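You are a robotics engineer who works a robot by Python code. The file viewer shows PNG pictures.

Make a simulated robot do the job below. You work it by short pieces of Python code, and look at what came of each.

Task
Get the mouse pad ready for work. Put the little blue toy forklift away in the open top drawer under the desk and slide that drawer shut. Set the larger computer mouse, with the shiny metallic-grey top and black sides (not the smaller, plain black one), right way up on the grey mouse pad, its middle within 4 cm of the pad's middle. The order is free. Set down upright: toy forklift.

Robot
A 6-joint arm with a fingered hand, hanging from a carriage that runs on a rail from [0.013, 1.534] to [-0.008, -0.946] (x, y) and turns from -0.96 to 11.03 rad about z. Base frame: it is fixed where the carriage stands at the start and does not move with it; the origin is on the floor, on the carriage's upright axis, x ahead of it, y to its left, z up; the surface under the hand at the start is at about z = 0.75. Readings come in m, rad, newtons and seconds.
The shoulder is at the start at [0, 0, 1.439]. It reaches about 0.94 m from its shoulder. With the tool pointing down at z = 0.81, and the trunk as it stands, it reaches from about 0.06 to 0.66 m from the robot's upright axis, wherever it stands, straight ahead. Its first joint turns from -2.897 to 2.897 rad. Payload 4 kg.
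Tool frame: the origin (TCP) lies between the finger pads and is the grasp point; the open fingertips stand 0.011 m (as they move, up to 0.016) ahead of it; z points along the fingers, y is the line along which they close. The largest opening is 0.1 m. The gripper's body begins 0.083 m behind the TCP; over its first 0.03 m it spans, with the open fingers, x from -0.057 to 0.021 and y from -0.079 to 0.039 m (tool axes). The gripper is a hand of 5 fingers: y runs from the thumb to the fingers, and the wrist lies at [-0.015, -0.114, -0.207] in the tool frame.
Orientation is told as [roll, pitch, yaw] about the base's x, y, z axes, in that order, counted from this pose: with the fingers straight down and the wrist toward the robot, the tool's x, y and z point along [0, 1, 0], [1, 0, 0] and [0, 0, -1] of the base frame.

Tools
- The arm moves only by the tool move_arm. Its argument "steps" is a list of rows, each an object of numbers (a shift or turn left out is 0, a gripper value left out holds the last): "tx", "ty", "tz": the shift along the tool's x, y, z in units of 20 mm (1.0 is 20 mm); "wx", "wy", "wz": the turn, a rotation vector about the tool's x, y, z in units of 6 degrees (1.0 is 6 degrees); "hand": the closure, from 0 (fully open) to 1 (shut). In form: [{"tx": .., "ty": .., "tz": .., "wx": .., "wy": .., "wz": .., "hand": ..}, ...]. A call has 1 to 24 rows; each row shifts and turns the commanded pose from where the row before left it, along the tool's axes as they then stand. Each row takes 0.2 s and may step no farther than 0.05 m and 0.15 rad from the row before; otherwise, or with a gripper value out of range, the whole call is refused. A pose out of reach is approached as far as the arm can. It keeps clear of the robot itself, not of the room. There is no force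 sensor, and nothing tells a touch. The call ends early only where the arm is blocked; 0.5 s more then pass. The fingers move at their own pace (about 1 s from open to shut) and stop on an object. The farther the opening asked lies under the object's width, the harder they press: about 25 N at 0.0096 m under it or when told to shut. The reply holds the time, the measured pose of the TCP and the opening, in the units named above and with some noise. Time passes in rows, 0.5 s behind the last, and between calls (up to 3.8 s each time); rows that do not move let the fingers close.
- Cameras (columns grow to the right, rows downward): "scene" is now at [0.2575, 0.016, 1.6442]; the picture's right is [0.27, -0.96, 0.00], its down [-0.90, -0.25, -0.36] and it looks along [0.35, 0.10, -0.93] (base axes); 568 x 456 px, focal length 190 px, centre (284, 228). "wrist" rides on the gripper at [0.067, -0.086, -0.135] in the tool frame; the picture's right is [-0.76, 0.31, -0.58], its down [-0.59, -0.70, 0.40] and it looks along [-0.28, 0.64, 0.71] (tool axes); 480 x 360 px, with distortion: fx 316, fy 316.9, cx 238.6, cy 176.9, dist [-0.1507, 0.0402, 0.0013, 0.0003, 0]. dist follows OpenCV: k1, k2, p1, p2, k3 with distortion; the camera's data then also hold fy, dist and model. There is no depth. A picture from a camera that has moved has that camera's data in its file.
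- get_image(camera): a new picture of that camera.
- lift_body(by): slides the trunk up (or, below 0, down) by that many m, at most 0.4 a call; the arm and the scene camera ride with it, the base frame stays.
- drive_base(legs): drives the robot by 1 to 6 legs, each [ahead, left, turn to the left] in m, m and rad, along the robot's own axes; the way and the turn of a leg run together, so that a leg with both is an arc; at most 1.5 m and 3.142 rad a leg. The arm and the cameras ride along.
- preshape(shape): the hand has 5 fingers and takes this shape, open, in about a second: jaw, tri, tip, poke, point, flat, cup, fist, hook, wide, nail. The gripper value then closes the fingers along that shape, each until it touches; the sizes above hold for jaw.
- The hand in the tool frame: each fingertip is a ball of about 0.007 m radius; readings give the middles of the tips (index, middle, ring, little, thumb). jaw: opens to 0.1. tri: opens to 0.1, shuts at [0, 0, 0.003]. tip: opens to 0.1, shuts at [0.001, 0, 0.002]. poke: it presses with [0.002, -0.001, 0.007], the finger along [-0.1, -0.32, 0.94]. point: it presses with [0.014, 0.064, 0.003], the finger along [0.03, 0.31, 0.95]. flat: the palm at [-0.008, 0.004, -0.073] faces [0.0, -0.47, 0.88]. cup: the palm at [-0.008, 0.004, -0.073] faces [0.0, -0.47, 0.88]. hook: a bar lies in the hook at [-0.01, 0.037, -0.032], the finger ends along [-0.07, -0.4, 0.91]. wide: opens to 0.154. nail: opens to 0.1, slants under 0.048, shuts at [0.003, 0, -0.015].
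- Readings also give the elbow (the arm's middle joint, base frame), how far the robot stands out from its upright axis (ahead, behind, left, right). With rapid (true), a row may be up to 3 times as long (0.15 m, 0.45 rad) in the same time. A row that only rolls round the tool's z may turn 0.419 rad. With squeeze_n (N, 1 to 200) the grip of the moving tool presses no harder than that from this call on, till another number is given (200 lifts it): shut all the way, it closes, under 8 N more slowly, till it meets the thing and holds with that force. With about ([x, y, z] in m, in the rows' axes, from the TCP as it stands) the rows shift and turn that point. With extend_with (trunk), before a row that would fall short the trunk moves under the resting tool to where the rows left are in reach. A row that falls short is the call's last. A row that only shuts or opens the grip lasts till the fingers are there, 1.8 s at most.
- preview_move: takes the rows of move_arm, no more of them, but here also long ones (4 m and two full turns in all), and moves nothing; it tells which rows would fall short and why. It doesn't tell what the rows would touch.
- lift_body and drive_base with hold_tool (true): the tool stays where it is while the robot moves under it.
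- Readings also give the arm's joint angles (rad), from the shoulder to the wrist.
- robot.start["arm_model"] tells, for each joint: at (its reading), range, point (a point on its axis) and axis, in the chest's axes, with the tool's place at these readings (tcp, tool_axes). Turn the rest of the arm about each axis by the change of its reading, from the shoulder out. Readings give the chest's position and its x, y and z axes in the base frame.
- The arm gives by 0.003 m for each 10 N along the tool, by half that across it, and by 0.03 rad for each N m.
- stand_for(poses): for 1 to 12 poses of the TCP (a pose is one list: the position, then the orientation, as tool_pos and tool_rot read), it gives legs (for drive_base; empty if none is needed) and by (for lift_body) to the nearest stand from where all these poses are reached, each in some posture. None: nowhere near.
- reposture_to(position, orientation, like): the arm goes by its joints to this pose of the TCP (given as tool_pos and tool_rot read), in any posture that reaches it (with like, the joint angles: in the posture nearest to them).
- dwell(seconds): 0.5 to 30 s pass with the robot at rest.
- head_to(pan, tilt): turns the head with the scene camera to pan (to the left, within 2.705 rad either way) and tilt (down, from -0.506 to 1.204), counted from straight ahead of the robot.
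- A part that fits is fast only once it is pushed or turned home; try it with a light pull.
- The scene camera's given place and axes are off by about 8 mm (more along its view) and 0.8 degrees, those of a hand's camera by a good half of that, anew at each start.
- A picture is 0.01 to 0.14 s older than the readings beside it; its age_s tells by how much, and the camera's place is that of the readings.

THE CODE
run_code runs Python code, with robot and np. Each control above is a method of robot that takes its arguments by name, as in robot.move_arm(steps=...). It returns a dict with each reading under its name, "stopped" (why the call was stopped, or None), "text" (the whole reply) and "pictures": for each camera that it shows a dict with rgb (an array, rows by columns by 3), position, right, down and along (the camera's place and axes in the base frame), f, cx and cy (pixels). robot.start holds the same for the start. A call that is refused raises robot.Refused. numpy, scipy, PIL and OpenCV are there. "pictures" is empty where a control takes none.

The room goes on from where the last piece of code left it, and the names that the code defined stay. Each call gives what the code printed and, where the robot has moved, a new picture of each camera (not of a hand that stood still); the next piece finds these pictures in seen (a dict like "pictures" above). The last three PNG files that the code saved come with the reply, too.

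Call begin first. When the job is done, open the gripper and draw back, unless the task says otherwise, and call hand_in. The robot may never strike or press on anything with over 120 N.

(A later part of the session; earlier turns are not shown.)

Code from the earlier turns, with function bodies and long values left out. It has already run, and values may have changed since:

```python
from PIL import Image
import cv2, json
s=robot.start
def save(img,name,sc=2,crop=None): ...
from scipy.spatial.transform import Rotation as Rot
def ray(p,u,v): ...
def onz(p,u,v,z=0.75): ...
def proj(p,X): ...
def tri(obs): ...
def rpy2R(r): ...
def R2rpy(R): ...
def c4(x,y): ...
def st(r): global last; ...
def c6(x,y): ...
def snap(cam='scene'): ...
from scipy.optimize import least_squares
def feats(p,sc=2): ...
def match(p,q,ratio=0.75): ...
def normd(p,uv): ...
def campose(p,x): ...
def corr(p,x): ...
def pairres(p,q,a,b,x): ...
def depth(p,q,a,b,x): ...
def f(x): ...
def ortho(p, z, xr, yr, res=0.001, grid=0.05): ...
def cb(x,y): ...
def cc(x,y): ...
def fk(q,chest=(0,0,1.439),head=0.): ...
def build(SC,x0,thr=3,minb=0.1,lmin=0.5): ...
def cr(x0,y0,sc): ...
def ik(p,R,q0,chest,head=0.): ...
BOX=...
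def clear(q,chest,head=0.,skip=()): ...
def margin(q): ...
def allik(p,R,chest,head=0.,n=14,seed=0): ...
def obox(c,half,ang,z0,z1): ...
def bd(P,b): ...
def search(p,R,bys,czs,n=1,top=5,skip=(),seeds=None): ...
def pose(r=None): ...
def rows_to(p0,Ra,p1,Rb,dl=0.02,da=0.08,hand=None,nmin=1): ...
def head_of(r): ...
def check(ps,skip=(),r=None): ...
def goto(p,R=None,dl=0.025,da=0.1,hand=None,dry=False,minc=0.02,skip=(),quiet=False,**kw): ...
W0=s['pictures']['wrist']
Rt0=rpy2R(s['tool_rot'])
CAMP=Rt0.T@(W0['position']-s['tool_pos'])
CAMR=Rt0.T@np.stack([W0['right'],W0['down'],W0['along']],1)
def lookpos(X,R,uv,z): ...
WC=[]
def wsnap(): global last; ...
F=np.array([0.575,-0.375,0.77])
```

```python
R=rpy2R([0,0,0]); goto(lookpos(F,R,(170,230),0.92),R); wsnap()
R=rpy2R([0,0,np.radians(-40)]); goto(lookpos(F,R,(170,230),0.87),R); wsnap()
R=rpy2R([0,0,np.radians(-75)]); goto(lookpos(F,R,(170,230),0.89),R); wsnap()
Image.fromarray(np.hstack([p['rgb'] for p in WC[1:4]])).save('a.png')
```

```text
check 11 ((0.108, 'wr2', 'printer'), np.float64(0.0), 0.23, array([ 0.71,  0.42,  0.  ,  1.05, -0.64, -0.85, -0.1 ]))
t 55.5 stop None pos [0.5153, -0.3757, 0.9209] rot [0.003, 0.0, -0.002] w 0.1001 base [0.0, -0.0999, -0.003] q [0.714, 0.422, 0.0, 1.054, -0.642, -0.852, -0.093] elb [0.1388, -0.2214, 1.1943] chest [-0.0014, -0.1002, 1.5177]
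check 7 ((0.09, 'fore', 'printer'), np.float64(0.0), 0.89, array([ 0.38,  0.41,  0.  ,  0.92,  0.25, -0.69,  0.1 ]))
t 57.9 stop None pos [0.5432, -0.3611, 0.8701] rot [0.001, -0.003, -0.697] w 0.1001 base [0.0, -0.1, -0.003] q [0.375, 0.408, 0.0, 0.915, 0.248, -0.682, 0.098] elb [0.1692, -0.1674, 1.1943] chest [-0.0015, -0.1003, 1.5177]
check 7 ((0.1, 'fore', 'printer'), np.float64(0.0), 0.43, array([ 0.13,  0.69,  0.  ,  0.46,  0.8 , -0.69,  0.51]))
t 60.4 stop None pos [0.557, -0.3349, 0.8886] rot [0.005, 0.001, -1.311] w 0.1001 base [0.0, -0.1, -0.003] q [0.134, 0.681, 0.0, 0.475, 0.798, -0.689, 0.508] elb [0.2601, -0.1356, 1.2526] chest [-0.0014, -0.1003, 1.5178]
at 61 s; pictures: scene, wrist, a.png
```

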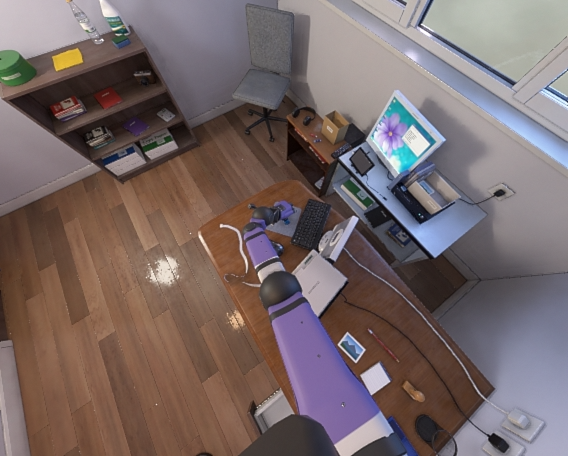

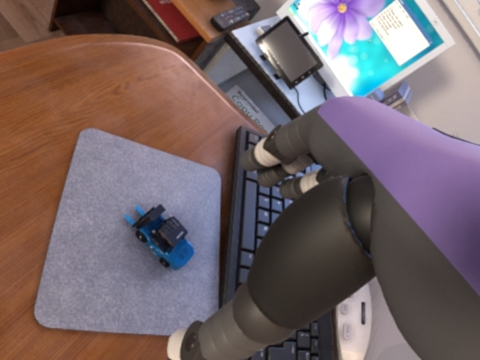

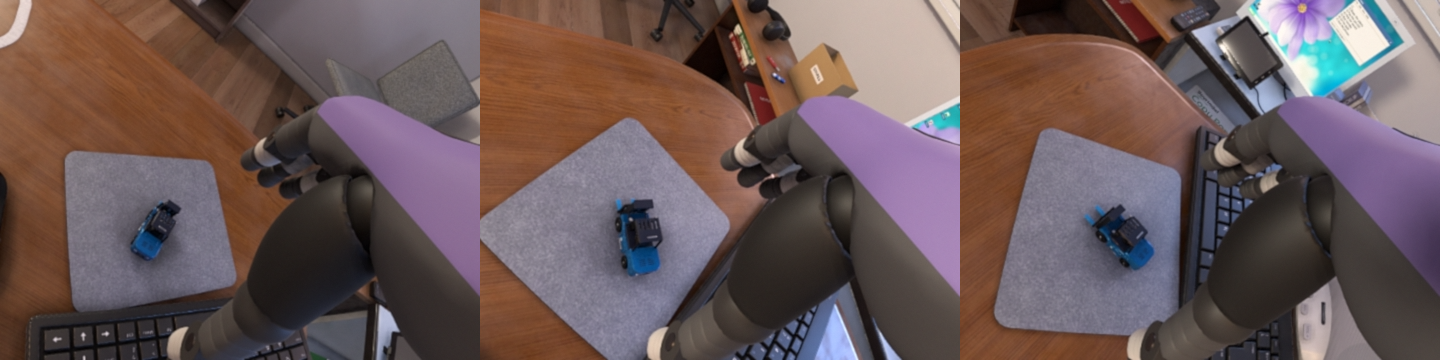

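```python
Mo=np.array([0.485,-0.24,0.77])
R=rpy2R([0,0,np.radians(-75)]); goto(lookpos(Mo,R,(150,220),0.91),R); wsnap()
R=rpy2R([0,0,np.radians(-45)]); goto(lookpos(Mo,R,(150,220),0.90),R); wsnap()
R=rpy2R([0,0,np.radians(-15)]); goto(lookpos(Mo,R,(130,240),0.95),R); wsnap()
R=rpy2R([0,0,np.radians(-60)]); goto([0.52,-0.17,1.0],R); wsnap()
Image.fromarray(np.vstack([np.hstack([p['rgb'] for p in WC[4:6]]),np.hstack([p['rgb'] for p in WC[6:8]])])).save('a.png')
HM=np.zeros((360,480),np.uint8)
cv2.fillPoly(HM,[np.array([(160,360),(165,325),(205,310),(240,275),(250,225),(275,200),(235,170),(245,140),(320,90),(380,95),(480,140),(480,360)])],1)
def wfeats(p):
    if '_f' in p: return
    pts,d=feats(p); k=HM[np.clip(pts[:,1].round().astype(int),0,359),np.clip(pts[:,0].round().astype(int),0,479)]==0
    p['_f']=(pts[k],d[k])
for p in WC: wfeats(p)
def calw(x0,thr):
    MW=build(WC,x0,thr=thr,minb=0.03,lmin=0.1)
    fw=lambda x: np.concatenate([pairres(WC[i],WC[j],a,b,x) for i,j,a,b in MW]+[x[:3]/0.008,x[3:]/0.005])
    so=least_squares(fw,x0,loss='cauchy',f_scale=0.5,x_scale=0.01)
    print([(i,j,len(a)) for i,j,a,b in MW]);print(so.x,np.median(abs(fw(x0))),np.median(abs(fw(so.x))),np.sqrt(np.diag(np.linalg.inv(so.jac.T@so.jac)))*0.4)
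    return so.x,MW
XW,MW=calw(np.zeros(6),8); XW,MW=calw(XW,3)
PW=[]
for i,j,a,b in MW:
    e=pairres(WC[i],WC[j],a,b,XW); l,X=depth(WC[i],WC[j],a,b,XW); X=X[abs(e)<0.8]; PW.append(X)
    k=(abs(X[:,2]-0.752)<0.015)
    if k.sum()>10: print(i,j,k.sum(),np.median(X[k,2]).round(4))
```

```text
check 8 ((0.085, 'palm', 'printer'), np.float64(0.0), 0.03, array([-0.22,  0.29,  0.  ,  1.21,  1.43, -0.92,  0.12]))
t 63.0 stop None pos [0.4491, -0.1953, 0.9109] rot [-0.006, 0.001, -1.308] w 0.1001 base [0.0, -0.1, -0.004] q [-0.225, 0.295, 0.0, 1.206, 1.443, -0.92, 0.106] elb [0.1386, -0.0697, 1.172] chest [-0.0014, -0.1003, 1.5178]
check 6 ((0.055, 'palm', 'printer'), np.float64(0.0), 0.1, array([-0.01,  0.01,  0.  ,  1.56,  0.78, -0.92,  0.01]))
t 65.2 stop None pos [0.4352, -0.2248, 0.9023] rot [0.004, 0.002, -0.792] w 0.1001 base [0.0, -0.0999, -0.003] q [-0.009, 0.007, 0.0, 1.56, 0.785, -0.923, 0.01] elb [0.0407, -0.1001, 1.1483] chest [-0.0014, -0.1003, 1.5178]
check 6 ((0.059, 'palm', 'printer'), np.float64(0.0), 0.8, array([ 0.44, -0.03,  0.  ,  1.75, -0.23, -1.07,  0.06]))
t 67.4 stop None pos [0.441, -0.2535, 0.9485] rot [-0.008, -0.001, -0.256] w 0.1001 base [0.0, -0.0999, -0.003] q [0.438, -0.026, 0.0, 1.742, -0.22, -1.068, 0.038] elb [0.0255, -0.1104, 1.1428] chest [-0.0014, -0.1002, 1.5177]
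check 8 ((0.094, 'palm', 'printer'), np.float64(0.0084), 0.0, array([-0.22,  0.42,  0.  ,  1.32,  1.47, -0.96, -0.27]))
Traceback (most recent call last):
  File "code19", line 6, in <module>
    R=rpy2R([0,0,np.radians(-60)]); goto([0.52,-0.17,1.0],R); wsnap()
                                    ~~~~^^^^^^^^^^^^^^^^^^^^
  File "code16", line 28, in goto
    assert c[0][0]>minc and c[1]<0.003, c
           ^^^^^^^^^^^^^^^^^^^^^^^^^^^
AssertionError: ((0.094, 'palm', 'printer'), np.float64(0.0084), 0.0, array([-0.22,  0.42,  0.  ,  1.32,  1.47, -0.96, -0.27]))
at 68 s; pictures: scene, wrist
```

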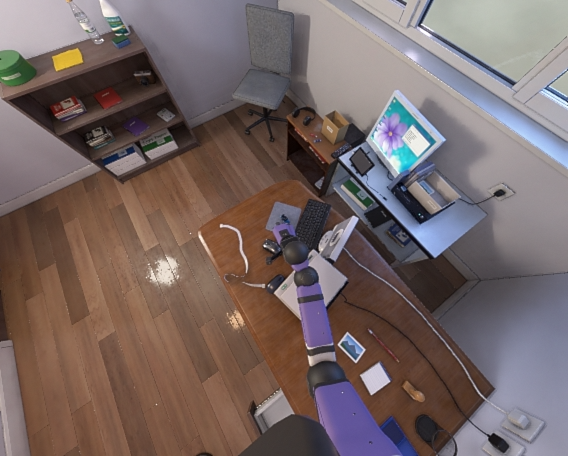

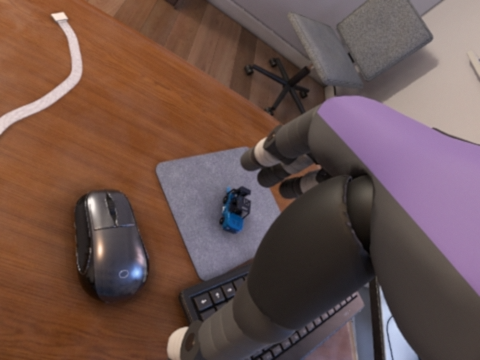

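```python
R=rpy2R([0,0,np.radians(-50)]); goto([0.54,-0.22,0.95],R); wsnap()
Image.fromarray(np.vstack([np.hstack([p['rgb'] for p in WC[4:6]]),np.hstack([p['rgb'] for p in WC[6:8]])])).save('a.png')
HM=np.zeros((360,480),np.uint8)
cv2.fillPoly(HM,[np.array([(160,360),(165,325),(205,310),(240,275),(250,225),(275,200),(235,170),(245,140),(320,90),(380,95),(480,140),(480,360)])],1)
sift2=cv2.SIFT_create(contrastThreshold=0.008)
def wfeats(p,sc=2):
    if '_f' in p: return
    g=cv2.cvtColor(p['rgb'],cv2.COLOR_RGB2GRAY); g=cv2.resize(g,None,fx=sc,fy=sc,interpolation=cv2.INTER_CUBIC)
    k,d=sift2.detectAndCompute(g,None)
    pts=(np.array([x.pt for x in k])+0.5-0.25)/sc-0.5
    k=HM[np.clip(pts[:,1].round().astype(int),0,359),np.clip(pts[:,0].round().astype(int),0,479)]==0
    p['_f']=(pts[k],d[k])
for p in WC: wfeats(p)
def calw(x0,thr):
    MW=build(WC,x0,thr=thr,minb=0.03,lmin=0.1)
    fw=lambda x: np.concatenate([pairres(WC[i],WC[j],a,b,x) for i,j,a,b in MW]+[x[:3]/0.008,x[3:]/0.005])
    so=least_squares(fw,x0,loss='cauchy',f_scale=0.5,x_scale=0.01)
    print([(i,j,len(a)) for i,j,a,b in MW]);print(so.x,np.median(abs(fw(x0))),np.median(abs(fw(so.x))),np.sqrt(np.diag(np.linalg.inv(so.jac.T@so.jac)))*0.4)
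    return so.x,MW
XW,MW=calw(np.zeros(6),8); XW,MW=calw(XW,3)
PW=[]
for i,j,a,b in MW:
    e=pairres(WC[i],WC[j],a,b,XW); l,X=depth(WC[i],WC[j],a,b,XW); X=X[abs(e)<0.8]; PW.append(X)
    k=(abs(X[:,2]-0.752)<0.015)
    if k.sum()>10: print(i,j,k.sum(),np.median(X[k,2]).round(4))
```

```text
check 7 ((0.092, 'palm', 'printer'), np.float64(0.0), 0.49, array([-0.05,  0.34,  0.  ,  1.28,  0.98, -0.95, -0.07]))
t 69.7 stop None pos [0.5398, -0.2193, 0.9501] rot [0.006, 0.004, -0.871] w 0.1001 base [0.0, -0.1, -0.003] q [-0.051, 0.335, 0.0, 1.288, 0.969, -0.96, -0.065] elb [0.1582, -0.0913, 1.1747] chest [-0.0014, -0.1003, 1.5177]
[(0, 1, 84), (0, 2, 23), (0, 3, 15), (0, 4, 53), (0, 5, 98), (0, 6, 181), (0, 7, 66), (1, 2, 409), (1, 3, 296), (1, 4, 54), (1, 5, 92), (1, 6, 202), (1, 7, 106), (2, 3, 891), (2, 4, 80), (2, 5, 156), (2, 6, 65), (2, 7, 214), (3, 4, 134), (3, 5, 98), (3, 6, 42), (3, 7, 107), (4, 5, 327), (4, 6, 111), (4, 7, 204), (5, 6, 214), (5, 7, 300), (6, 7, 99)]
[ 0.0084  0.0072 -0.0015 -0.0246  0.0226  0.0366] 1.3916463052673131 0.29722312420106367 [0.0004 0.0003 0.0003 0.0027 0.0019 0.0032]
[(0, 1, 84), (0, 2, 23), (0, 3, 15), (0, 4, 52), (0, 5, 98), (0, 6, 178), (0, 7, 62), (1, 2, 406), (1, 3, 296), (1, 4, 51), (1, 5, 90), (1, 6, 197), (1, 7, 104), (2, 3, 889), (2, 4, 80), (2, 5, 152), (2, 6, 63), (2, 7, 211), (3, 4, 131), (3, 5, 96), (3, 6, 41), (3, 7, 103), (4, 5, 314), (4, 6, 110), (4, 7, 202), (5, 6, 214), (5, 7, 294), (6, 7, 97)]
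[ 0.0085  0.0072 -0.0015 -0.0247  0.0227  0.0368] 0.29234459115408445 0.2908458142656328 [0.0004 0.0003 0.0003 0.0027 0.0019 0.0032]
at 70 s; pictures: scene, wrist, a.png
```

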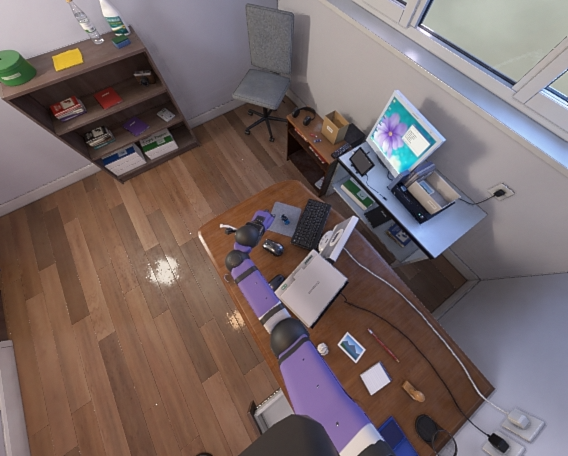

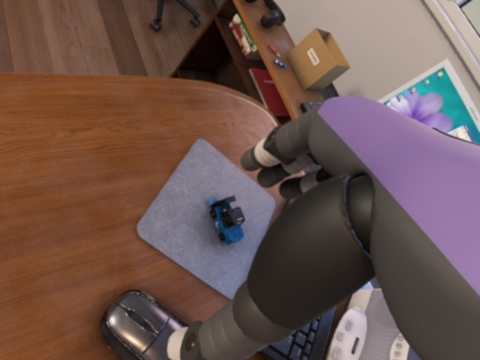

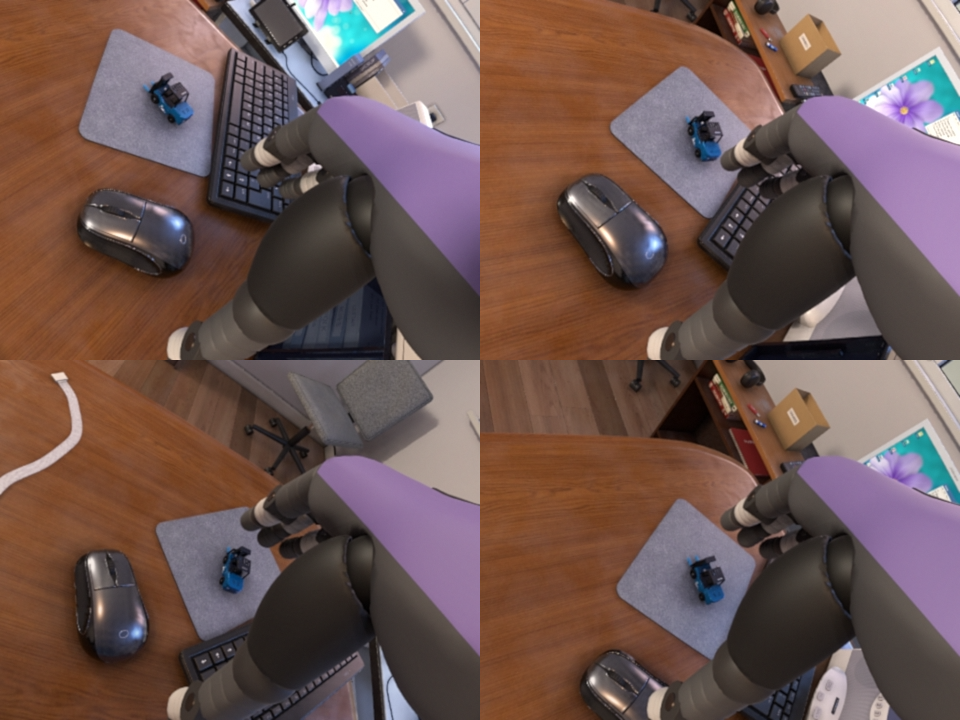

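```python
def calw(x0,thr,extra=None):
    MW=build(WC,x0,thr=thr,minb=0.03,lmin=0.1)
    def fw(x):
        out=[]
        for i,j,a,b in MW:
            e=pairres(WC[i],WC[j],a,b,x); e=np.sign(e)*np.sqrt(np.log1p((e/0.7)**2)); out.append(e*np.sqrt(min(1,20/len(e))))
        out+=[x[:3]/0.008,x[3:]/0.004]
        if extra: out.append(extra(x))
        return np.concatenate(out)
    so=least_squares(fw,x0,x_scale=0.01)
    print(so.x,np.sqrt(np.diag(np.linalg.inv(so.jac.T@so.jac))))
    return so.x,MW
XW,MW=calw(np.zeros(6),8)
def planes():
  for i,j,a,b in MW:
    e=pairres(WC[i],WC[j],a,b,XW); l,X=depth(WC[i],WC[j],a,b,XW); X=X[abs(e)<1.2]
    k=(abs(X[:,2]-0.752)<0.02)
    if k.sum()>30: print((i,j,int(k.sum()),float(np.median(X[k,2]).round(4))),end=' ')
planes()
p=WC[-1];t,R=p['tool'];tips=t+np.array(p['tips'])@R.T
print(proj(p,tips),proj(corr(p,XW),tips))
im=cv2.resize(p['rgb'],None,fx=3,fy=3,interpolation=cv2.INTER_CUBIC)
for col,pp in (((255,0,0),p),((0,255,0),corr(p,XW))):
    for X,uv in zip(tips,proj(pp,tips)):
        cv2.circle(im,tuple(((uv+0.5)*3).round().astype(int).tolist()),int(3*316*0.007/np.linalg.norm(X-pp['position'])),col,1)
Image.fromarray(im[350:1080,400:1100]).save('a.png')
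```

```text
[ 0.0026  0.0064 -0.0046  0.0022  0.0022  0.0041] [0.0009 0.0011 0.0011 0.0023 0.0016 0.0028]
(0, 4, 45, 0.7463) (0, 5, 63, 0.741) (0, 6, 125, 0.7449) (0, 7, 58, 0.752) (1, 2, 398, 0.7532) (1, 3, 293, 0.7508) (1, 4, 49, 0.7499) (1, 6, 99, 0.7522) (1, 7, 97, 0.7519) (2, 3, 881, 0.7493) (2, 4, 78, 0.7487) (2, 5, 94, 0.7465) (2, 6, 59, 0.7511) (2, 7, 115, 0.751) (3, 4, 74, 0.7501) (3, 5, 70, 0.7463) (3, 6, 41, 0.7497) (3, 7, 96, 0.7477) (4, 5, 298, 0.7411) (4, 6, 102, 0.7465) (4, 7, 162, 0.756) (5, 6, 121, 0.7493) (5, 7, 205, 0.7467) (6, 7, 92, 0.7504) [[254.9358 162.1987]
 [271.8226 177.7547]
 [292.8543 190.3974]
 [330.8    197.3091]
 [191.0825 343.9456]] [[249.8006 159.3287]
 [267.0805 175.4227]
 [288.4933 188.4405]
 [327.0427 195.4769]
 [181.6589 344.7452]]
at 70 s; pictures: a.png
```

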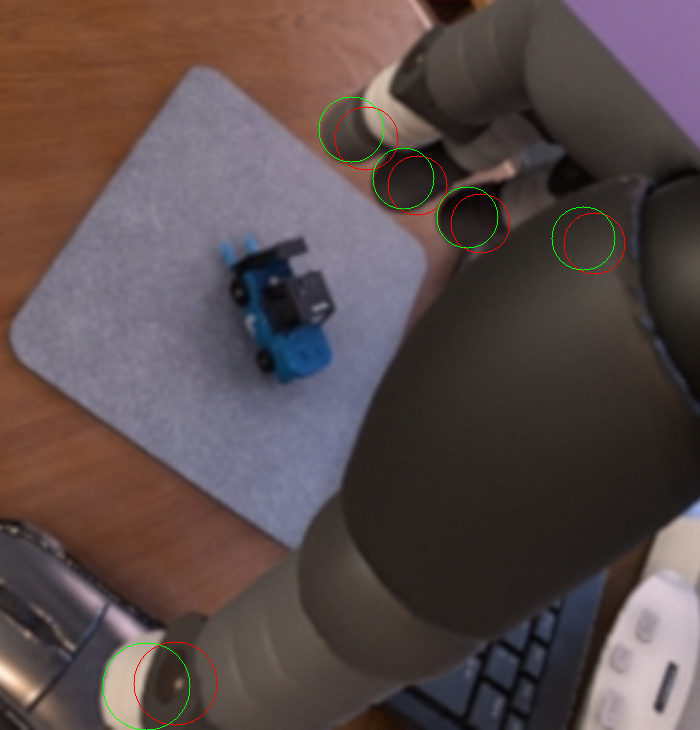

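```python
WCc=[corr(p,XW) for p in WC]
F=np.array([0.572,-0.376,0.768])
CR={}
def crops(ids,X,h=55,sc=6,name='a.png',cams=None):
    ims=[]
    for i in ids:
        p=(cams or WCc)[i];u,v=proj(p,X)[0].round().astype(int)
        im=cv2.copyMakeBorder(p['rgb'],h,h,h,h,cv2.BORDER_CONSTANT)[v:v+2*h,u:u+2*h]
        im=(255*(im/255.)**0.7).astype(np.uint8)
        ims.append(cv2.resize(im,None,fx=sc,fy=sc,interpolation=cv2.INTER_CUBIC)); CR[i]=(u-h,v-h,sc,len(ims)-1,2*h*sc)
    Image.fromarray(np.hstack(ims)).save(name)
def cp(i,x,y):
    x0,y0,sc,k,w=CR[i]; return (WCc[i],x0+(x-k*w)/sc-0.5,y0+y/sc-0.5)
crops([1,2,3],F,h=50,sc=5)
Image.fromarray(np.hstack([ortho(WCc[i],0.751,(0.46,0.71),(-0.5,-0.25),res=0.0005,grid=0.02) for i in (1,2,3)])).save('b.png')
```

```text
at 70 s; pictures: a.png, b.png
```

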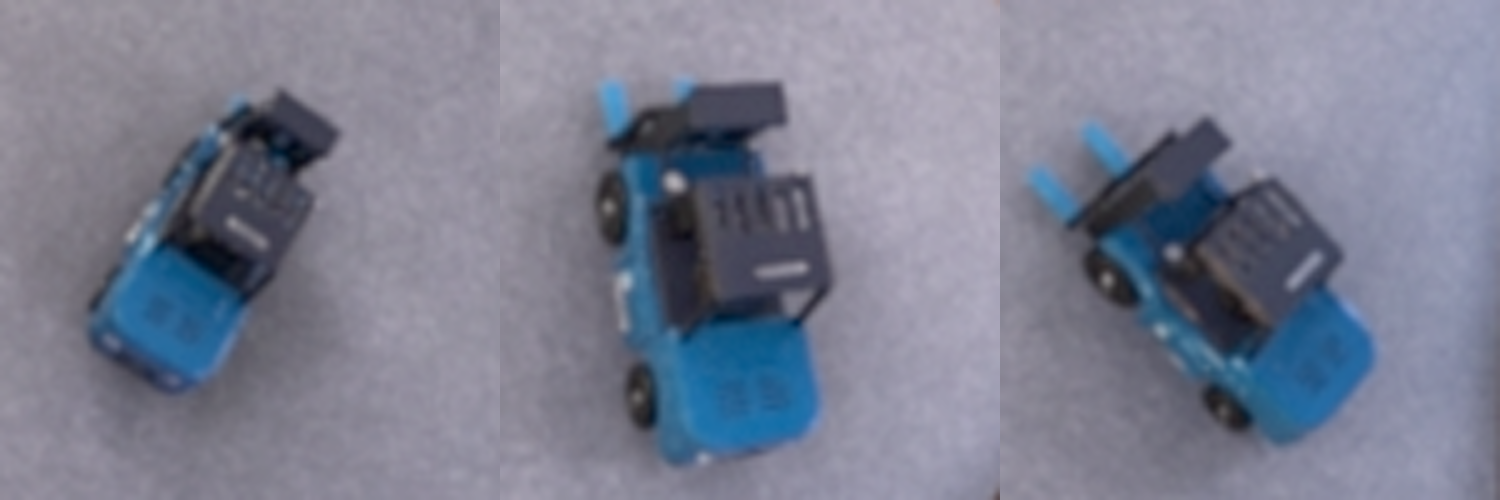

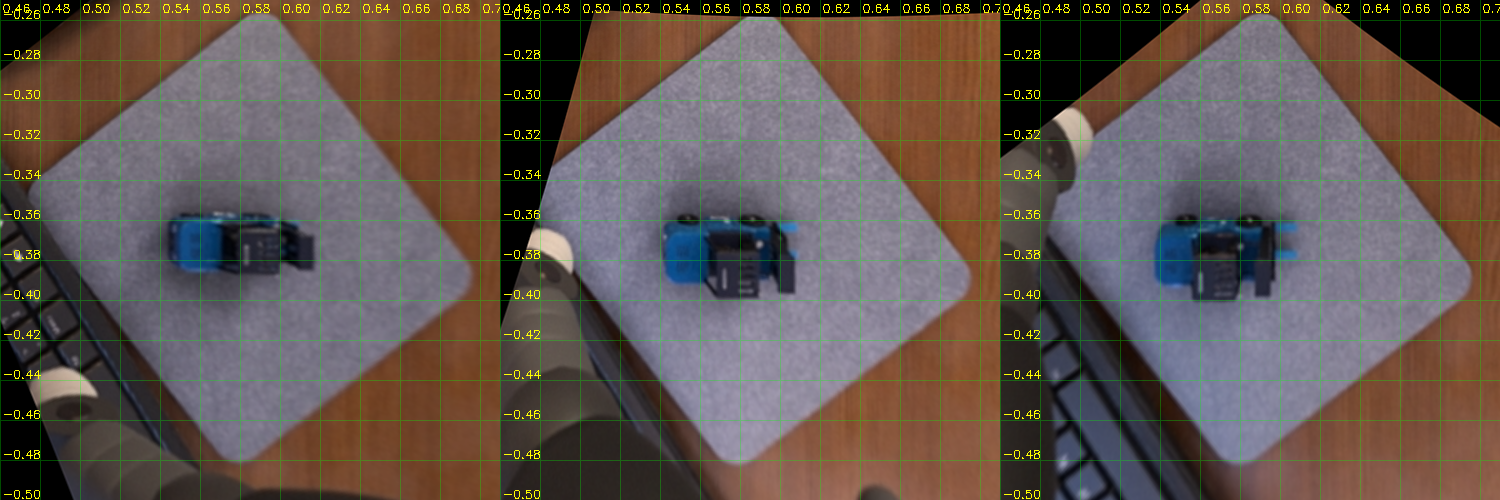

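```python
for n,o in dict(rooflabel=[(1,247,234),(2,782,270),(3,1304,270)],hood=[(1,172,322),(2,752,392),(3,1322,362)],masttop=[(1,302,122),(2,738,107),(3,1198,152)],
  roofFR=[(1,315,197),(2,808,175),(3,1274,178)],roofFL=[(1,245,140),(2,695,182),(3,1198,243)],roofBL=[(1,197,222),(2,718,303),(3,1272,318)],roofBR=[(1,276,268),(2,831,278),(3,1342,254)],
  wheelF=[(2,608,207),(3,1106,282)],wheelB=[(2,638,397),(3,1224,410)],forkL=[(2,611,82),(3,1033,172)],forkR=[(2,683,80),(3,1088,123)]).items():
    print(n,*tri([cp(*a) for a in o]))
crops([4,5,6],np.array([0.485,-0.24,0.77]),h=80,sc=3)
Image.fromarray(np.hstack([ortho(WCc[i],0.765,(0.39,0.59),(-0.34,-0.14),res=0.0004,grid=0.02) for i in (4,5,6)])).save('b.png')
```

```text
rooflabel [ 0.5647 -0.3699  0.7876] [0.0006, 0.0005, 0.0006]
hood [ 0.5492 -0.369   0.7717] [0.0007, 0.0002, 0.0006]
masttop [ 0.591  -0.3686  0.788 ] [0.0007, 0.0008, 0.0015]
roofFR [ 0.5794 -0.3779  0.7871] [0.0004, 0.0004, 0.0004]
roofFL [ 0.5804 -0.3599  0.7862] [0.0008, 0.001, 0.0002]
roofBL [ 0.5624 -0.361   0.7839] [0.0005, 0.0011, 0.001]
roofBR [ 0.5622 -0.3775  0.7879] [0.0005, 0.0004, 0.0002]
wheelF [ 0.5849 -0.3573  0.7557] [0.0, 0.0]
wheelB [ 0.5536 -0.3579  0.7538] [0.0001, 0.0001]
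forkL [ 0.6081 -0.3629  0.7519] [0.0001, 0.0001]
forkR [ 0.6084 -0.3774  0.751 ] [0.0004, 0.0004]
at 70 s; pictures: a.png, b.png
```

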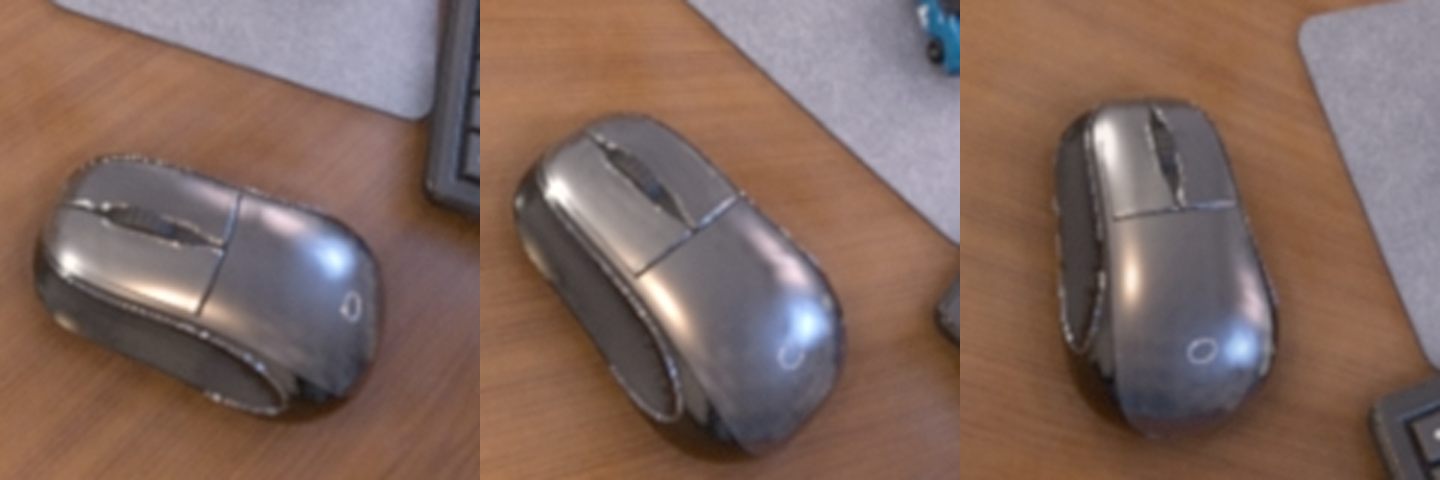

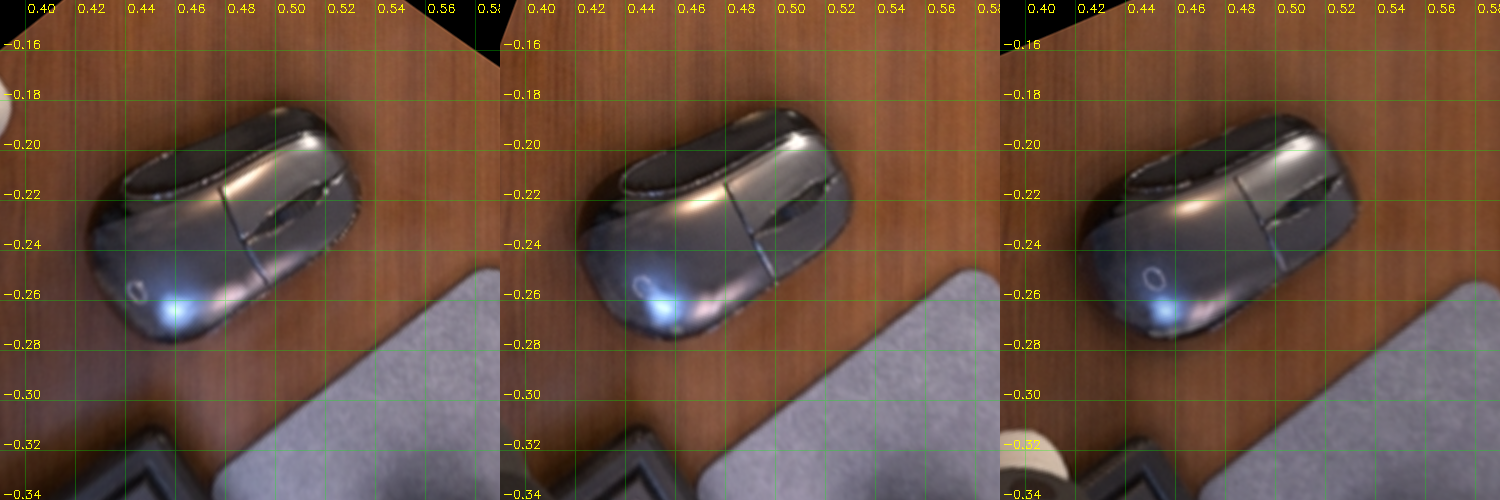

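```python
for n,o in dict(logo=[(4,350,307),(5,791,357),(6,1202,350)],cross=[(4,223,247),(5,695,229),(6,1184,208)],seamL=[(4,200,313),(5,638,274),(6,1113,218)],seamR=[(4,241,195),(5,738,197),(6,1234,205)],nose=[(4,68,204),(5,588,132),(6,1152,104)]).items():
    print(n,*tri([cp(*a) for a in o]))
r=st(robot.preshape(shape='tri'))
TIP={}
for h in (0,0.2,0.35,0.5,0.65,0.76,0.9):
    r=robot.move_arm(steps=[dict(hand=h)]); last=r
    TIP[h]=np.array(r['fingertips']);print(h,r['gripper_width'],r['fingertips'])
r=st(robot.move_arm(steps=[dict(hand=0.45)]))
```

```text
logo [ 0.4469 -0.2472  0.7801] [0.0007, 0.0019, 0.0012]
cross [ 0.4879 -0.2277  0.7825] [0.0001, 0.0013, 0.0012]
seamL [ 0.4778 -0.2085  0.7819] [0.0007, 0.0011, 0.0006]
seamR [ 0.4958 -0.244   0.781 ] [0.0006, 0.0012, 0.0007]
nose [ 0.528  -0.2097  0.7616] [0.0005, 0.0009, 0.0009]
t 71.1 stop None pos [0.5398, -0.2193, 0.9502] rot [0.006, 0.006, -0.87] w 0.0997 base [0.0, -0.1, -0.003] q [-0.051, 0.333, 0.0, 1.29, 0.969, -0.96, -0.065] elb [0.1575, -0.0917, 1.1784] chest [-0.0014, -0.1003, 1.5178]
0 0.0997 [[0.0079, 0.055, -0.0005], [-0.0089, 0.0569, 0.0041], [-0.0246, -0.0175, -0.0414], [-0.0341, -0.0147, -0.0481], [0.0008, -0.058, 0.0024]]
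0.2 0.0813 [[0.0088, 0.0476, 0.0032], [-0.0095, 0.0482, 0.0037], [-0.0246, -0.0175, -0.0414], [-0.0347, -0.0158, -0.0494], [0.0003, -0.0487, 0.0027]]
0.35 0.0655 [[0.009, 0.0403, 0.0041], [-0.0093, 0.0388, 0.0039], [-0.0246, -0.0175, -0.0414], [-0.0347, -0.0158, -0.0494], [-0.0001, -0.0402, 0.0034]]
0.5 0.0503 [[0.0094, 0.0308, 0.0044], [-0.0087, 0.0316, 0.0028], [-0.0246, -0.0175, -0.0414], [-0.0336, -0.0159, -0.0491], [-0.0003, -0.0325, 0.0031]]
0.65 0.0342 [[0.0088, 0.0237, 0.0037], [-0.0086, 0.0251, 0.004], [-0.0246, -0.0175, -0.0414], [-0.0335, -0.0159, -0.0495], [0.0009, -0.0259, 0.0029]]
0.76 0.0226 [[0.0092, 0.0191, 0.0044], [-0.0088, 0.0193, 0.0044], [-0.0246, -0.0175, -0.0414], [-0.0329, -0.0153, -0.049], [0.0001, -0.0207, 0.0032]]
0.9 0.0088 [[0.0085, 0.0131, 0.0036], [-0.0089, 0.0109, 0.0037], [-0.0243, -0.0158, -0.0408], [-0.0329, -0.0153, -0.049], [-0.0005, -0.0106, 0.0026]]
t 80.4 stop None pos [0.5398, -0.2193, 0.9502] rot [0.006, 0.006, -0.868] w 0.0563 base [0.0, -0.1, -0.003] q [-0.051, 0.333, 0.0, 1.29, 0.967, -0.96, -0.065] elb [0.1575, -0.0917, 1.1784] chest [-0.0014, -0.1003, 1.5178]
at 80 s; pictures: scene, wrist
```

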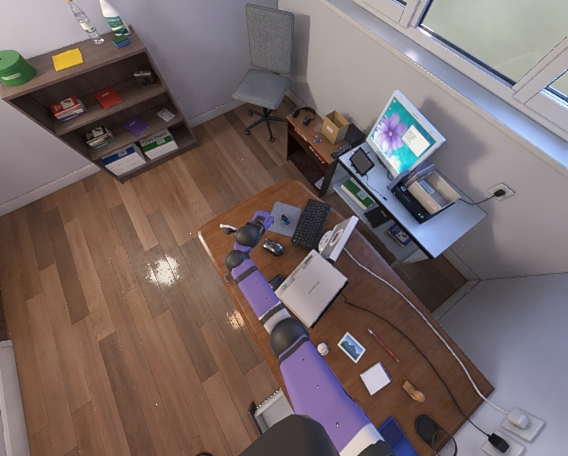

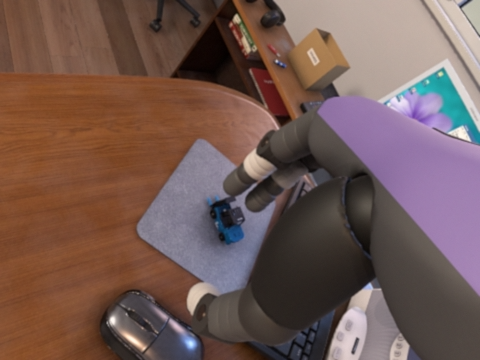

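```python
GF=np.array([0.567,-0.3692,0.766])
def Rg(yaw,tilt=0): return rpy2R([0,0,np.radians(yaw)])@Rot.from_euler('y',tilt,degrees=True).as_matrix()
BOX['desk']=((-0.55,-0.62,0.72),(0.81,0.085,0.749))
for tilt in (0,10,-10):
    print('tilt',tilt)
    for o in search(GF,Rg(-90,tilt),np.arange(-0.3,0.06,0.05),np.arange(1.26,1.45,0.02),top=4,skip=('desk',)): print('  ',o)
DG=np.array([-0.21,0.19,0.502])
for yaw in (-180,-150,-120,-90):
    print('drawer yaw',yaw)
    for o in search(DG,Rg(yaw),np.arange(0.3,0.85,0.1),np.arange(1.0,1.4,0.05),top=3): print('  ',o)
```

```text
tilt 0
   ((0.066, 'fore', 'printer'), 0.35, np.float64(-0.15), np.float64(1.32), array([ 0.06,  0.84,  0.  ,  0.39,  1.11, -0.84,  0.51]))
   ((0.082, 'fore', 'printer'), 0.25, np.float64(-0.1), np.float64(1.32), array([ 0.16,  0.9 ,  0.  ,  0.29,  0.99, -0.78,  0.55]))
   ((0.062, 'upper', 'printer'), 0.28, np.float64(-0.0), np.float64(1.26), array([ 0.33,  0.99,  0.  ,  0.31,  0.96, -0.8 ,  0.37]))
   ((0.061, 'fore', 'printer'), 0.27, np.float64(-0.2), np.float64(1.32), array([-0.03,  0.83,  0.  ,  0.41,  1.19, -0.87,  0.52]))
tilt 10
   ((0.07, 'fore', 'printer'), 0.28, np.float64(-0.2), np.float64(1.4), array([-0.01,  0.73,  0.  ,  0.32,  0.87, -0.66,  0.95]))
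   ((0.068, 'fore', 'printer'), 0.31, np.float64(-0.0), np.float64(1.34), array([ 0.37,  0.84,  0.  ,  0.34,  0.69, -0.64,  0.69]))
   ((0.066, 'fore', 'printer'), 0.36, np.float64(-0.1), np.float64(1.38), array([ 0.19,  0.74,  0.  ,  0.4 ,  0.79, -0.65,  0.79]))
   ((0.062, 'fore', 'printer'), 0.39, np.float64(-0.05), np.float64(1.36), array([ 0.28,  0.76,  0.  ,  0.42,  0.75, -0.66,  0.72]))
tilt -10
drawer yaw -180
   ((0.038, 'palm', 'dfront'), 0.19, np.float64(0.3), np.float64(1.1), array([ 1.79, -0.53,  0.  ,  2.05,  1.28, -0.91,  0.08]))
   ((0.038, 'palm', 'dfront'), 0.44, np.float64(0.3), np.float64(1.15), array([ 1.86, -0.53,  0.  ,  1.87,  1.03, -0.83,  0.33]))
   ((0.038, 'palm', 'dfront'), 0.61, np.float64(0.3), np.float64(1.2), array([ 1.93, -0.49,  0.  ,  1.68,  0.85, -0.73,  0.48]))
drawer yaw -150
   ((0.03, 'palm', 'dfront'), 0.39, np.float64(0.4), np.float64(1.05), array([ 1.99, -0.46,  0.  ,  2.18,  0.77, -1.04, -0.17]))
   ((0.03, 'palm', 'dfront'), 0.54, np.float64(0.4), np.float64(1.1), array([ 2.07, -0.47,  0.  ,  2.02,  0.53, -0.91,  0.02]))
   ((0.03, 'palm', 'dfront'), 0.7, np.float64(0.4), np.float64(1.15), array([ 2.12, -0.45,  0.  ,  1.85,  0.42, -0.77,  0.11]))
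drawer yaw -120
   ((0.025, 'palm', 'dfront'), 0.38, np.float64(0.5), np.float64(1.0), array([ 2.48, -0.2 ,  0.  ,  2.16, -0.83, -1.25,  0.48]))
   ((0.025, 'palm', 'dfront'), 0.48, np.float64(0.5), np.float64(1.05), array([ 2.38, -0.26,  0.  ,  2.03, -0.4 , -1.11,  0.13]))
   ((0.025, 'palm', 'dfront'), 0.52, np.float64(0.5), np.float64(1.1), array([ 2.34, -0.27,  0.  ,  1.88, -0.27, -0.97,  0.02]))
drawer yaw -90
   ((0.026, 'palm', 'dfront'), 0.18, np.float64(0.5), np.float64(1.1), array([ 2.68, -0.07,  0.  ,  1.71, -1.19, -0.95,  0.11]))
   ((0.026, 'palm', 'dfront'), 0.21, np.float64(0.5), np.float64(1.15), array([ 2.65, -0.08,  0.  ,  1.55, -0.97, -0.87, -0.14]))
   ((0.026, 'palm', 'dfront'), 0.24, np.float64(0.5), np.float64(1.2), array([ 2.62, -0.06,  0.  ,  1.36, -0.8 , -0.76, -0.33]))
at 80 s; pictures: none, as the robot has not moved
```

```python
RF=Rg(-90)
for dz in (0,0.02,0.04,0.06):
    q,e=ik(GF+[0,0,dz],RF,[0.16,0.9,0,0.29,0.99,-0.78,0.55],(-0.0014,-0.1003,1.325),-0.003);print(dz,q.round(2),e,clear(q,(-0.0014,-0.1003,1.325)))
r=goto(GF+[0,0,0.193+0.04],RF)
r=st(robot.lift_body(by=-0.15))
p=wsnap()
```

```text
0 [ 0.16  0.93  0.    0.2   0.94 -0.75  0.62] 1.248159015635481e-07 [(0.075, 'palm', 'desk'), (0.094, 'fore', 'printer')]
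0.02 [ 0.15  0.87  0.    0.4   1.07 -0.83  0.45] 5.179302337928097e-08 [(0.082, 'fore', 'printer'), (0.086, 'upper', 'printer')]
0.04 [ 0.14  0.85  0.    0.51  1.17 -0.87  0.33] 7.855548724607192e-08 [(0.081, 'fore', 'printer'), (0.081, 'upper', 'printer')]
0.06 [ 0.14  0.85  0.    0.58  1.25 -0.89  0.22] 9.561838671875248e-08 [(0.08, 'upper', 'printer'), (0.084, 'fore', 'printer')]
check 8 ((0.157, 'fore', 'printer'), np.float64(0.0), 0.26, array([ 0.14,  0.85,  0.  ,  0.51,  1.17, -0.87,  0.33]))
t 82.4 stop None pos [0.5678, -0.3692, 1.0019] rot [0.005, -0.006, -1.578] w 0.0562 base [0.0, -0.0999, -0.003] q [0.14, 0.85, 0.0, 0.517, 1.183, -0.864, 0.325] elb [0.3014, -0.1437, 1.3009] chest [-0.0014, -0.1002, 1.5177]
t 85.0 stop None pos [0.5684, -0.3695, 0.8511] rot [0.003, -0.008, -1.577] w 0.0562 base [0.0, -0.1, -0.003] q [0.14, 0.852, 0.0, 0.504, 1.173, -0.859, 0.335] elb [0.3015, -0.1402, 1.1533] chest [-0.0007, -0.101, 1.3697]
at 86 s; pictures: scene, wrist
```

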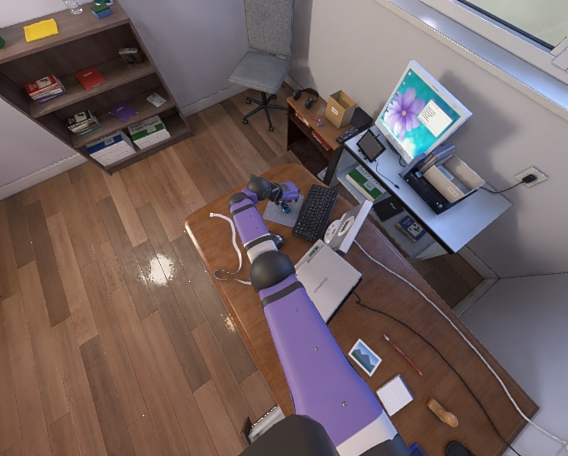

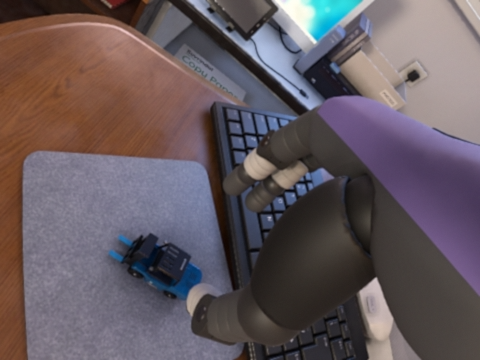

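```python
def camR(p): return np.stack([p['right'],p['down'],p['along']],1)
cps=np.array([p['tool'][1].T@(p['position']-p['tool'][0]) for p in WC]);print(cps.mean(0),cps.std(0))
crs=Rot.from_matrix([p['tool'][1].T@camR(p) for p in WC]);CAMR=crs.mean().as_matrix();CAMP=cps.mean(0);print(CAMR.T,(crs*crs.mean().inv()).as_rotvec().std(0))
def toolof(p):
    R=Rot.from_matrix(camR(p)@CAMR.T).as_matrix(); return p['position']-R@CAMP,R
for i in range(3):
    t,R=toolof(snap('wrist'));print(t,R2rpy(R))
def pose(r=None):
    if r is not None: return np.array(r['tool_pos']),rpy2R(r['tool_rot'])
    return toolof(snap('wrist'))
r=st(robot.lift_body(by=-0.047))
r=goto(GF+[0,0,0.036],RF,dl=0.005)
p=wsnap();pc=corr(p,XW);print(toolof(p)[0],R2rpy(toolof(p)[1]))
def overlay(pc,pts,name='a.png',sc=3,crop=None,lines=()):
    im=cv2.resize((255*(pc['rgb']/255.)**0.75).astype(np.uint8),None,fx=sc,fy=sc,interpolation=cv2.INTER_CUBIC)
    px=lambda X: tuple(((proj(pc,X)[0]+0.5)*sc).round().astype(int).tolist())
    for X in pts: cv2.circle(im,px(X),4,(255,0,0),-1)
    for a,b in lines: cv2.line(im,px(a),px(b),(0,255,0),1)
    if crop: im=im[crop[1]*sc:crop[3]*sc,crop[0]*sc:crop[2]*sc]
    Image.fromarray(im).save(name)
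FP=np.array([[0.5647,-0.3699,0.7876],[0.5492,-0.369,0.7717],[0.591,-0.3686,0.788],[0.5849,-0.3573,0.7557],[0.5536,-0.3579,0.7538],[0.6081,-0.3629,0.7519],[0.6084,-0.3774,0.751]])
overlay(pc,list(FP)+[[0.567,-0.3575,0.762]],sc=4,crop=(100,130,330,360))
```

```text
[ 0.0675 -0.0854 -0.1347] [0.0009 0.0008 0.0009]
[[-0.7568  0.3072 -0.577 ]
 [-0.589  -0.7033  0.3981]
 [-0.2835  0.6411  0.7132]] [0.0017 0.0011 0.0013]
[ 0.568  -0.369   0.8513] [ 0.0041 -0.0087 -1.5785]
[ 0.568  -0.369   0.8513] [ 0.0041 -0.0087 -1.5785]
[ 0.568  -0.369   0.8513] [ 0.0041 -0.0087 -1.5785]
t 86.8 stop None pos [0.5667, -0.3693, 0.8048] rot [0.003, -0.006, -1.577] w 0.0562 base [0.0, -0.1, -0.003] q [0.138, 0.852, 0.0, 0.51, 1.178, -0.862, 0.328] elb [0.2988, -0.1438, 1.1088] chest [-0.0003, -0.1006, 1.3231]
check 1 ((0.077, 'upper', 'printer'), np.float64(0.0), 0.3, array([ 0.14,  0.85,  0.  ,  0.51,  1.17, -0.87,  0.33]))
t 87.3 stop None pos [0.5666, -0.3695, 0.8026] rot [-0.004, -0.003, -1.569] w 0.0562 base [0.0, -0.1, -0.003] q [0.143, 0.852, 0.0, 0.504, 1.168, -0.864, 0.325] elb [0.2995, -0.1434, 1.1067] chest [-0.0003, -0.1006, 1.3231]
[ 0.5673 -0.3696  0.8029] [-0.0039 -0.0037 -1.5694]
at 88 s; pictures: scene, wrist, a.png
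```

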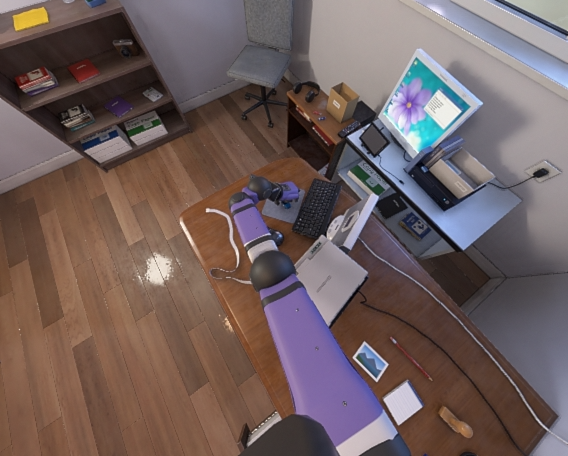

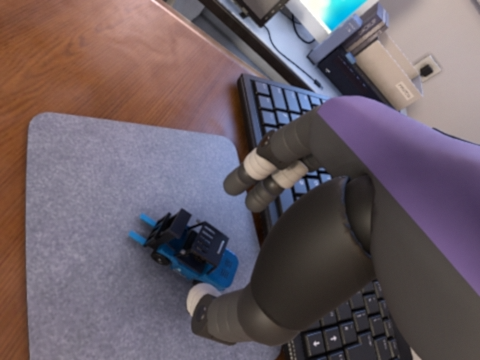

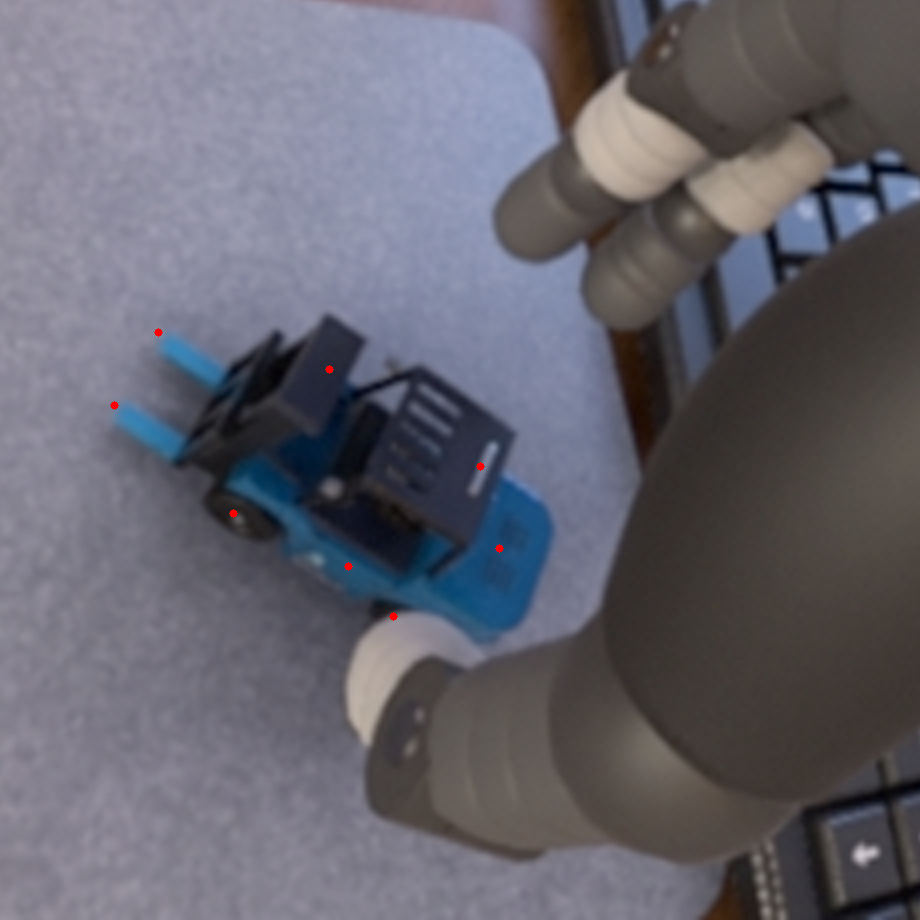

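```python
GF=np.array([0.566,-0.3692,0.7648])
r=goto(GF,RF,dl=0.006)
p=wsnap();pc=corr(p,XW);print(toolof(p)[0],R2rpy(toolof(p)[1]),last['fingertips'])
overlay(pc,list(FP),sc=4,crop=(100,130,330,360))
```

```text
check 7 ((0.074, 'palm', 'desk'), np.float64(0.0), 0.24, array([ 0.16,  0.9 ,  0.  ,  0.28,  0.98, -0.77,  0.57]))
t 89.6 stop None pos [0.5656, -0.3691, 0.7645] rot [0.0, 0.003, -1.569] w 0.0562 base [0.0, -0.1, -0.003] q [0.155, 0.881, 0.0, 0.312, 0.993, -0.789, 0.541] elb [0.3053, -0.1486, 1.1132] chest [-0.0002, -0.1006, 1.3231]
[ 0.5657 -0.3678  0.7643] [ 0.0008  0.0034 -1.5665] [[0.0089, 0.034, 0.0038], [-0.0099, 0.0344, 0.0039], [-0.0243, -0.0158, -0.0408], [-0.0329, -0.0153, -0.049], [0.0003, -0.0363, 0.0023]]
at 90 s; pictures: scene, wrist, a.png
```

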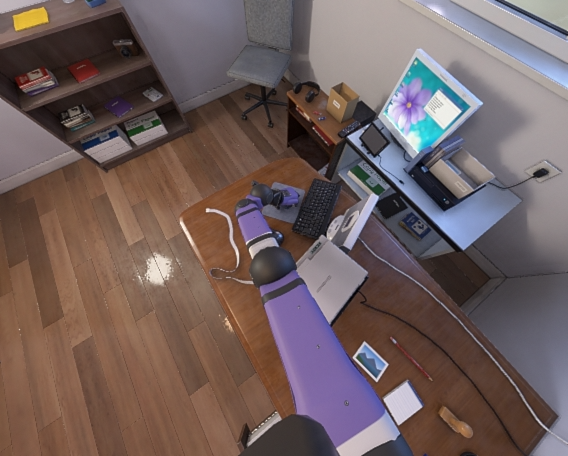

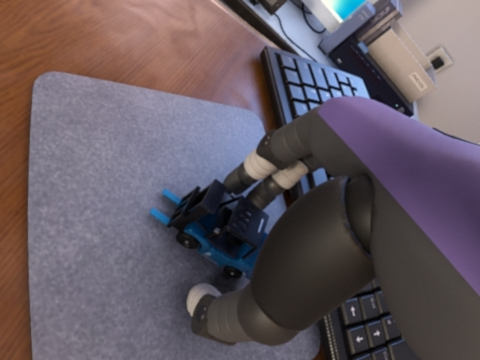

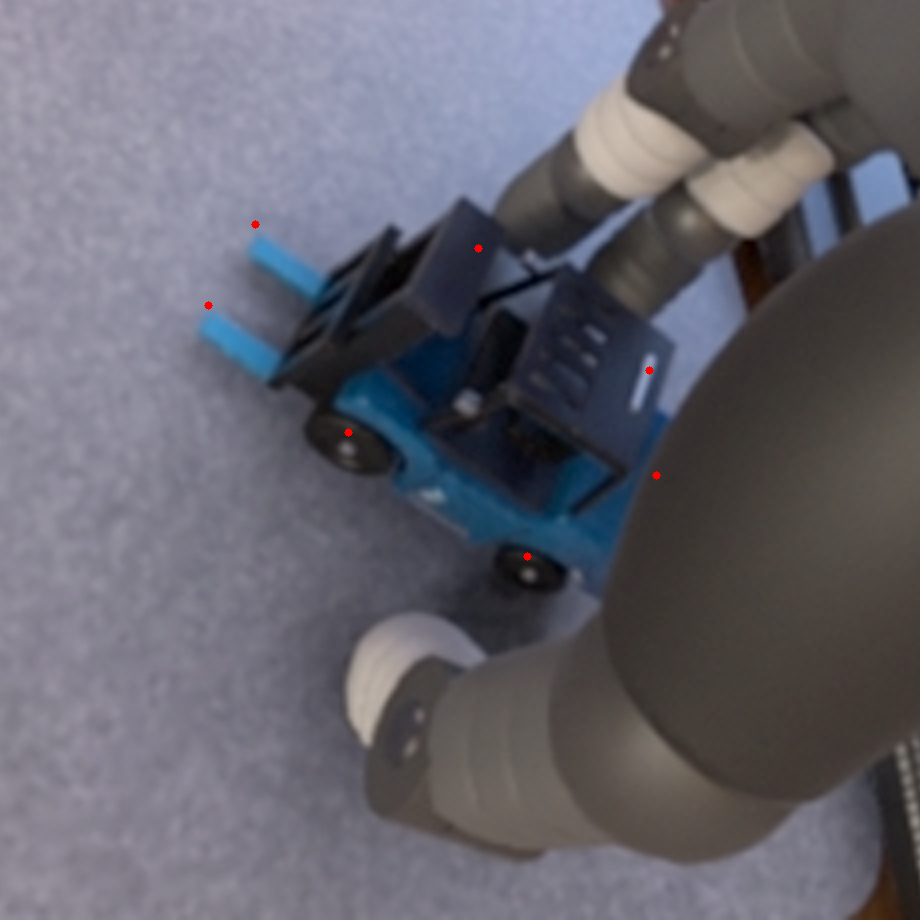

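```python
r=st(robot.move_arm(steps=[dict(hand=0.6),dict(hand=0.68)],squeeze_n=10))
r=st(robot.move_arm(steps=[dict(hand=1.0),dict(),dict()],squeeze_n=10))
p=wsnap();pc=corr(p,XW);print(toolof(p)[0],R2rpy(toolof(p)[1]),last['fingertips'],last['gripper_width'])
PG=p
overlay(pc,list(FP),sc=4,crop=(100,130,330,360))
```

```text
t 92.5 stop None pos [0.5658, -0.369, 0.7645] rot [0.0, 0.003, -1.569] w 0.0269 base [0.0, -0.1, -0.003] q [0.155, 0.88, 0.0, 0.314, 0.993, -0.789, 0.541] elb [0.3017, -0.1503, 1.1151] chest [-0.0002, -0.1006, 1.3231]
t 93.8 stop None pos [0.5657, -0.369, 0.7645] rot [0.0, 0.003, -1.569] w 0.0192 base [0.0, -0.1, -0.003] q [0.155, 0.881, 0.0, 0.314, 0.993, -0.789, 0.541] elb [0.3017, -0.1503, 1.1151] chest [-0.0002, -0.1006, 1.3231]
[ 0.5657 -0.3678  0.7644] [ 0.0006  0.0032 -1.5665] [[0.0091, 0.0164, 0.004], [-0.0089, 0.0165, 0.0038], [-0.0232, -0.0189, -0.0522], [-0.0321, -0.0178, -0.0607], [0.0001, -0.0183, 0.0028]] 0.019
at 94 s; pictures: scene, wrist, a.png
```

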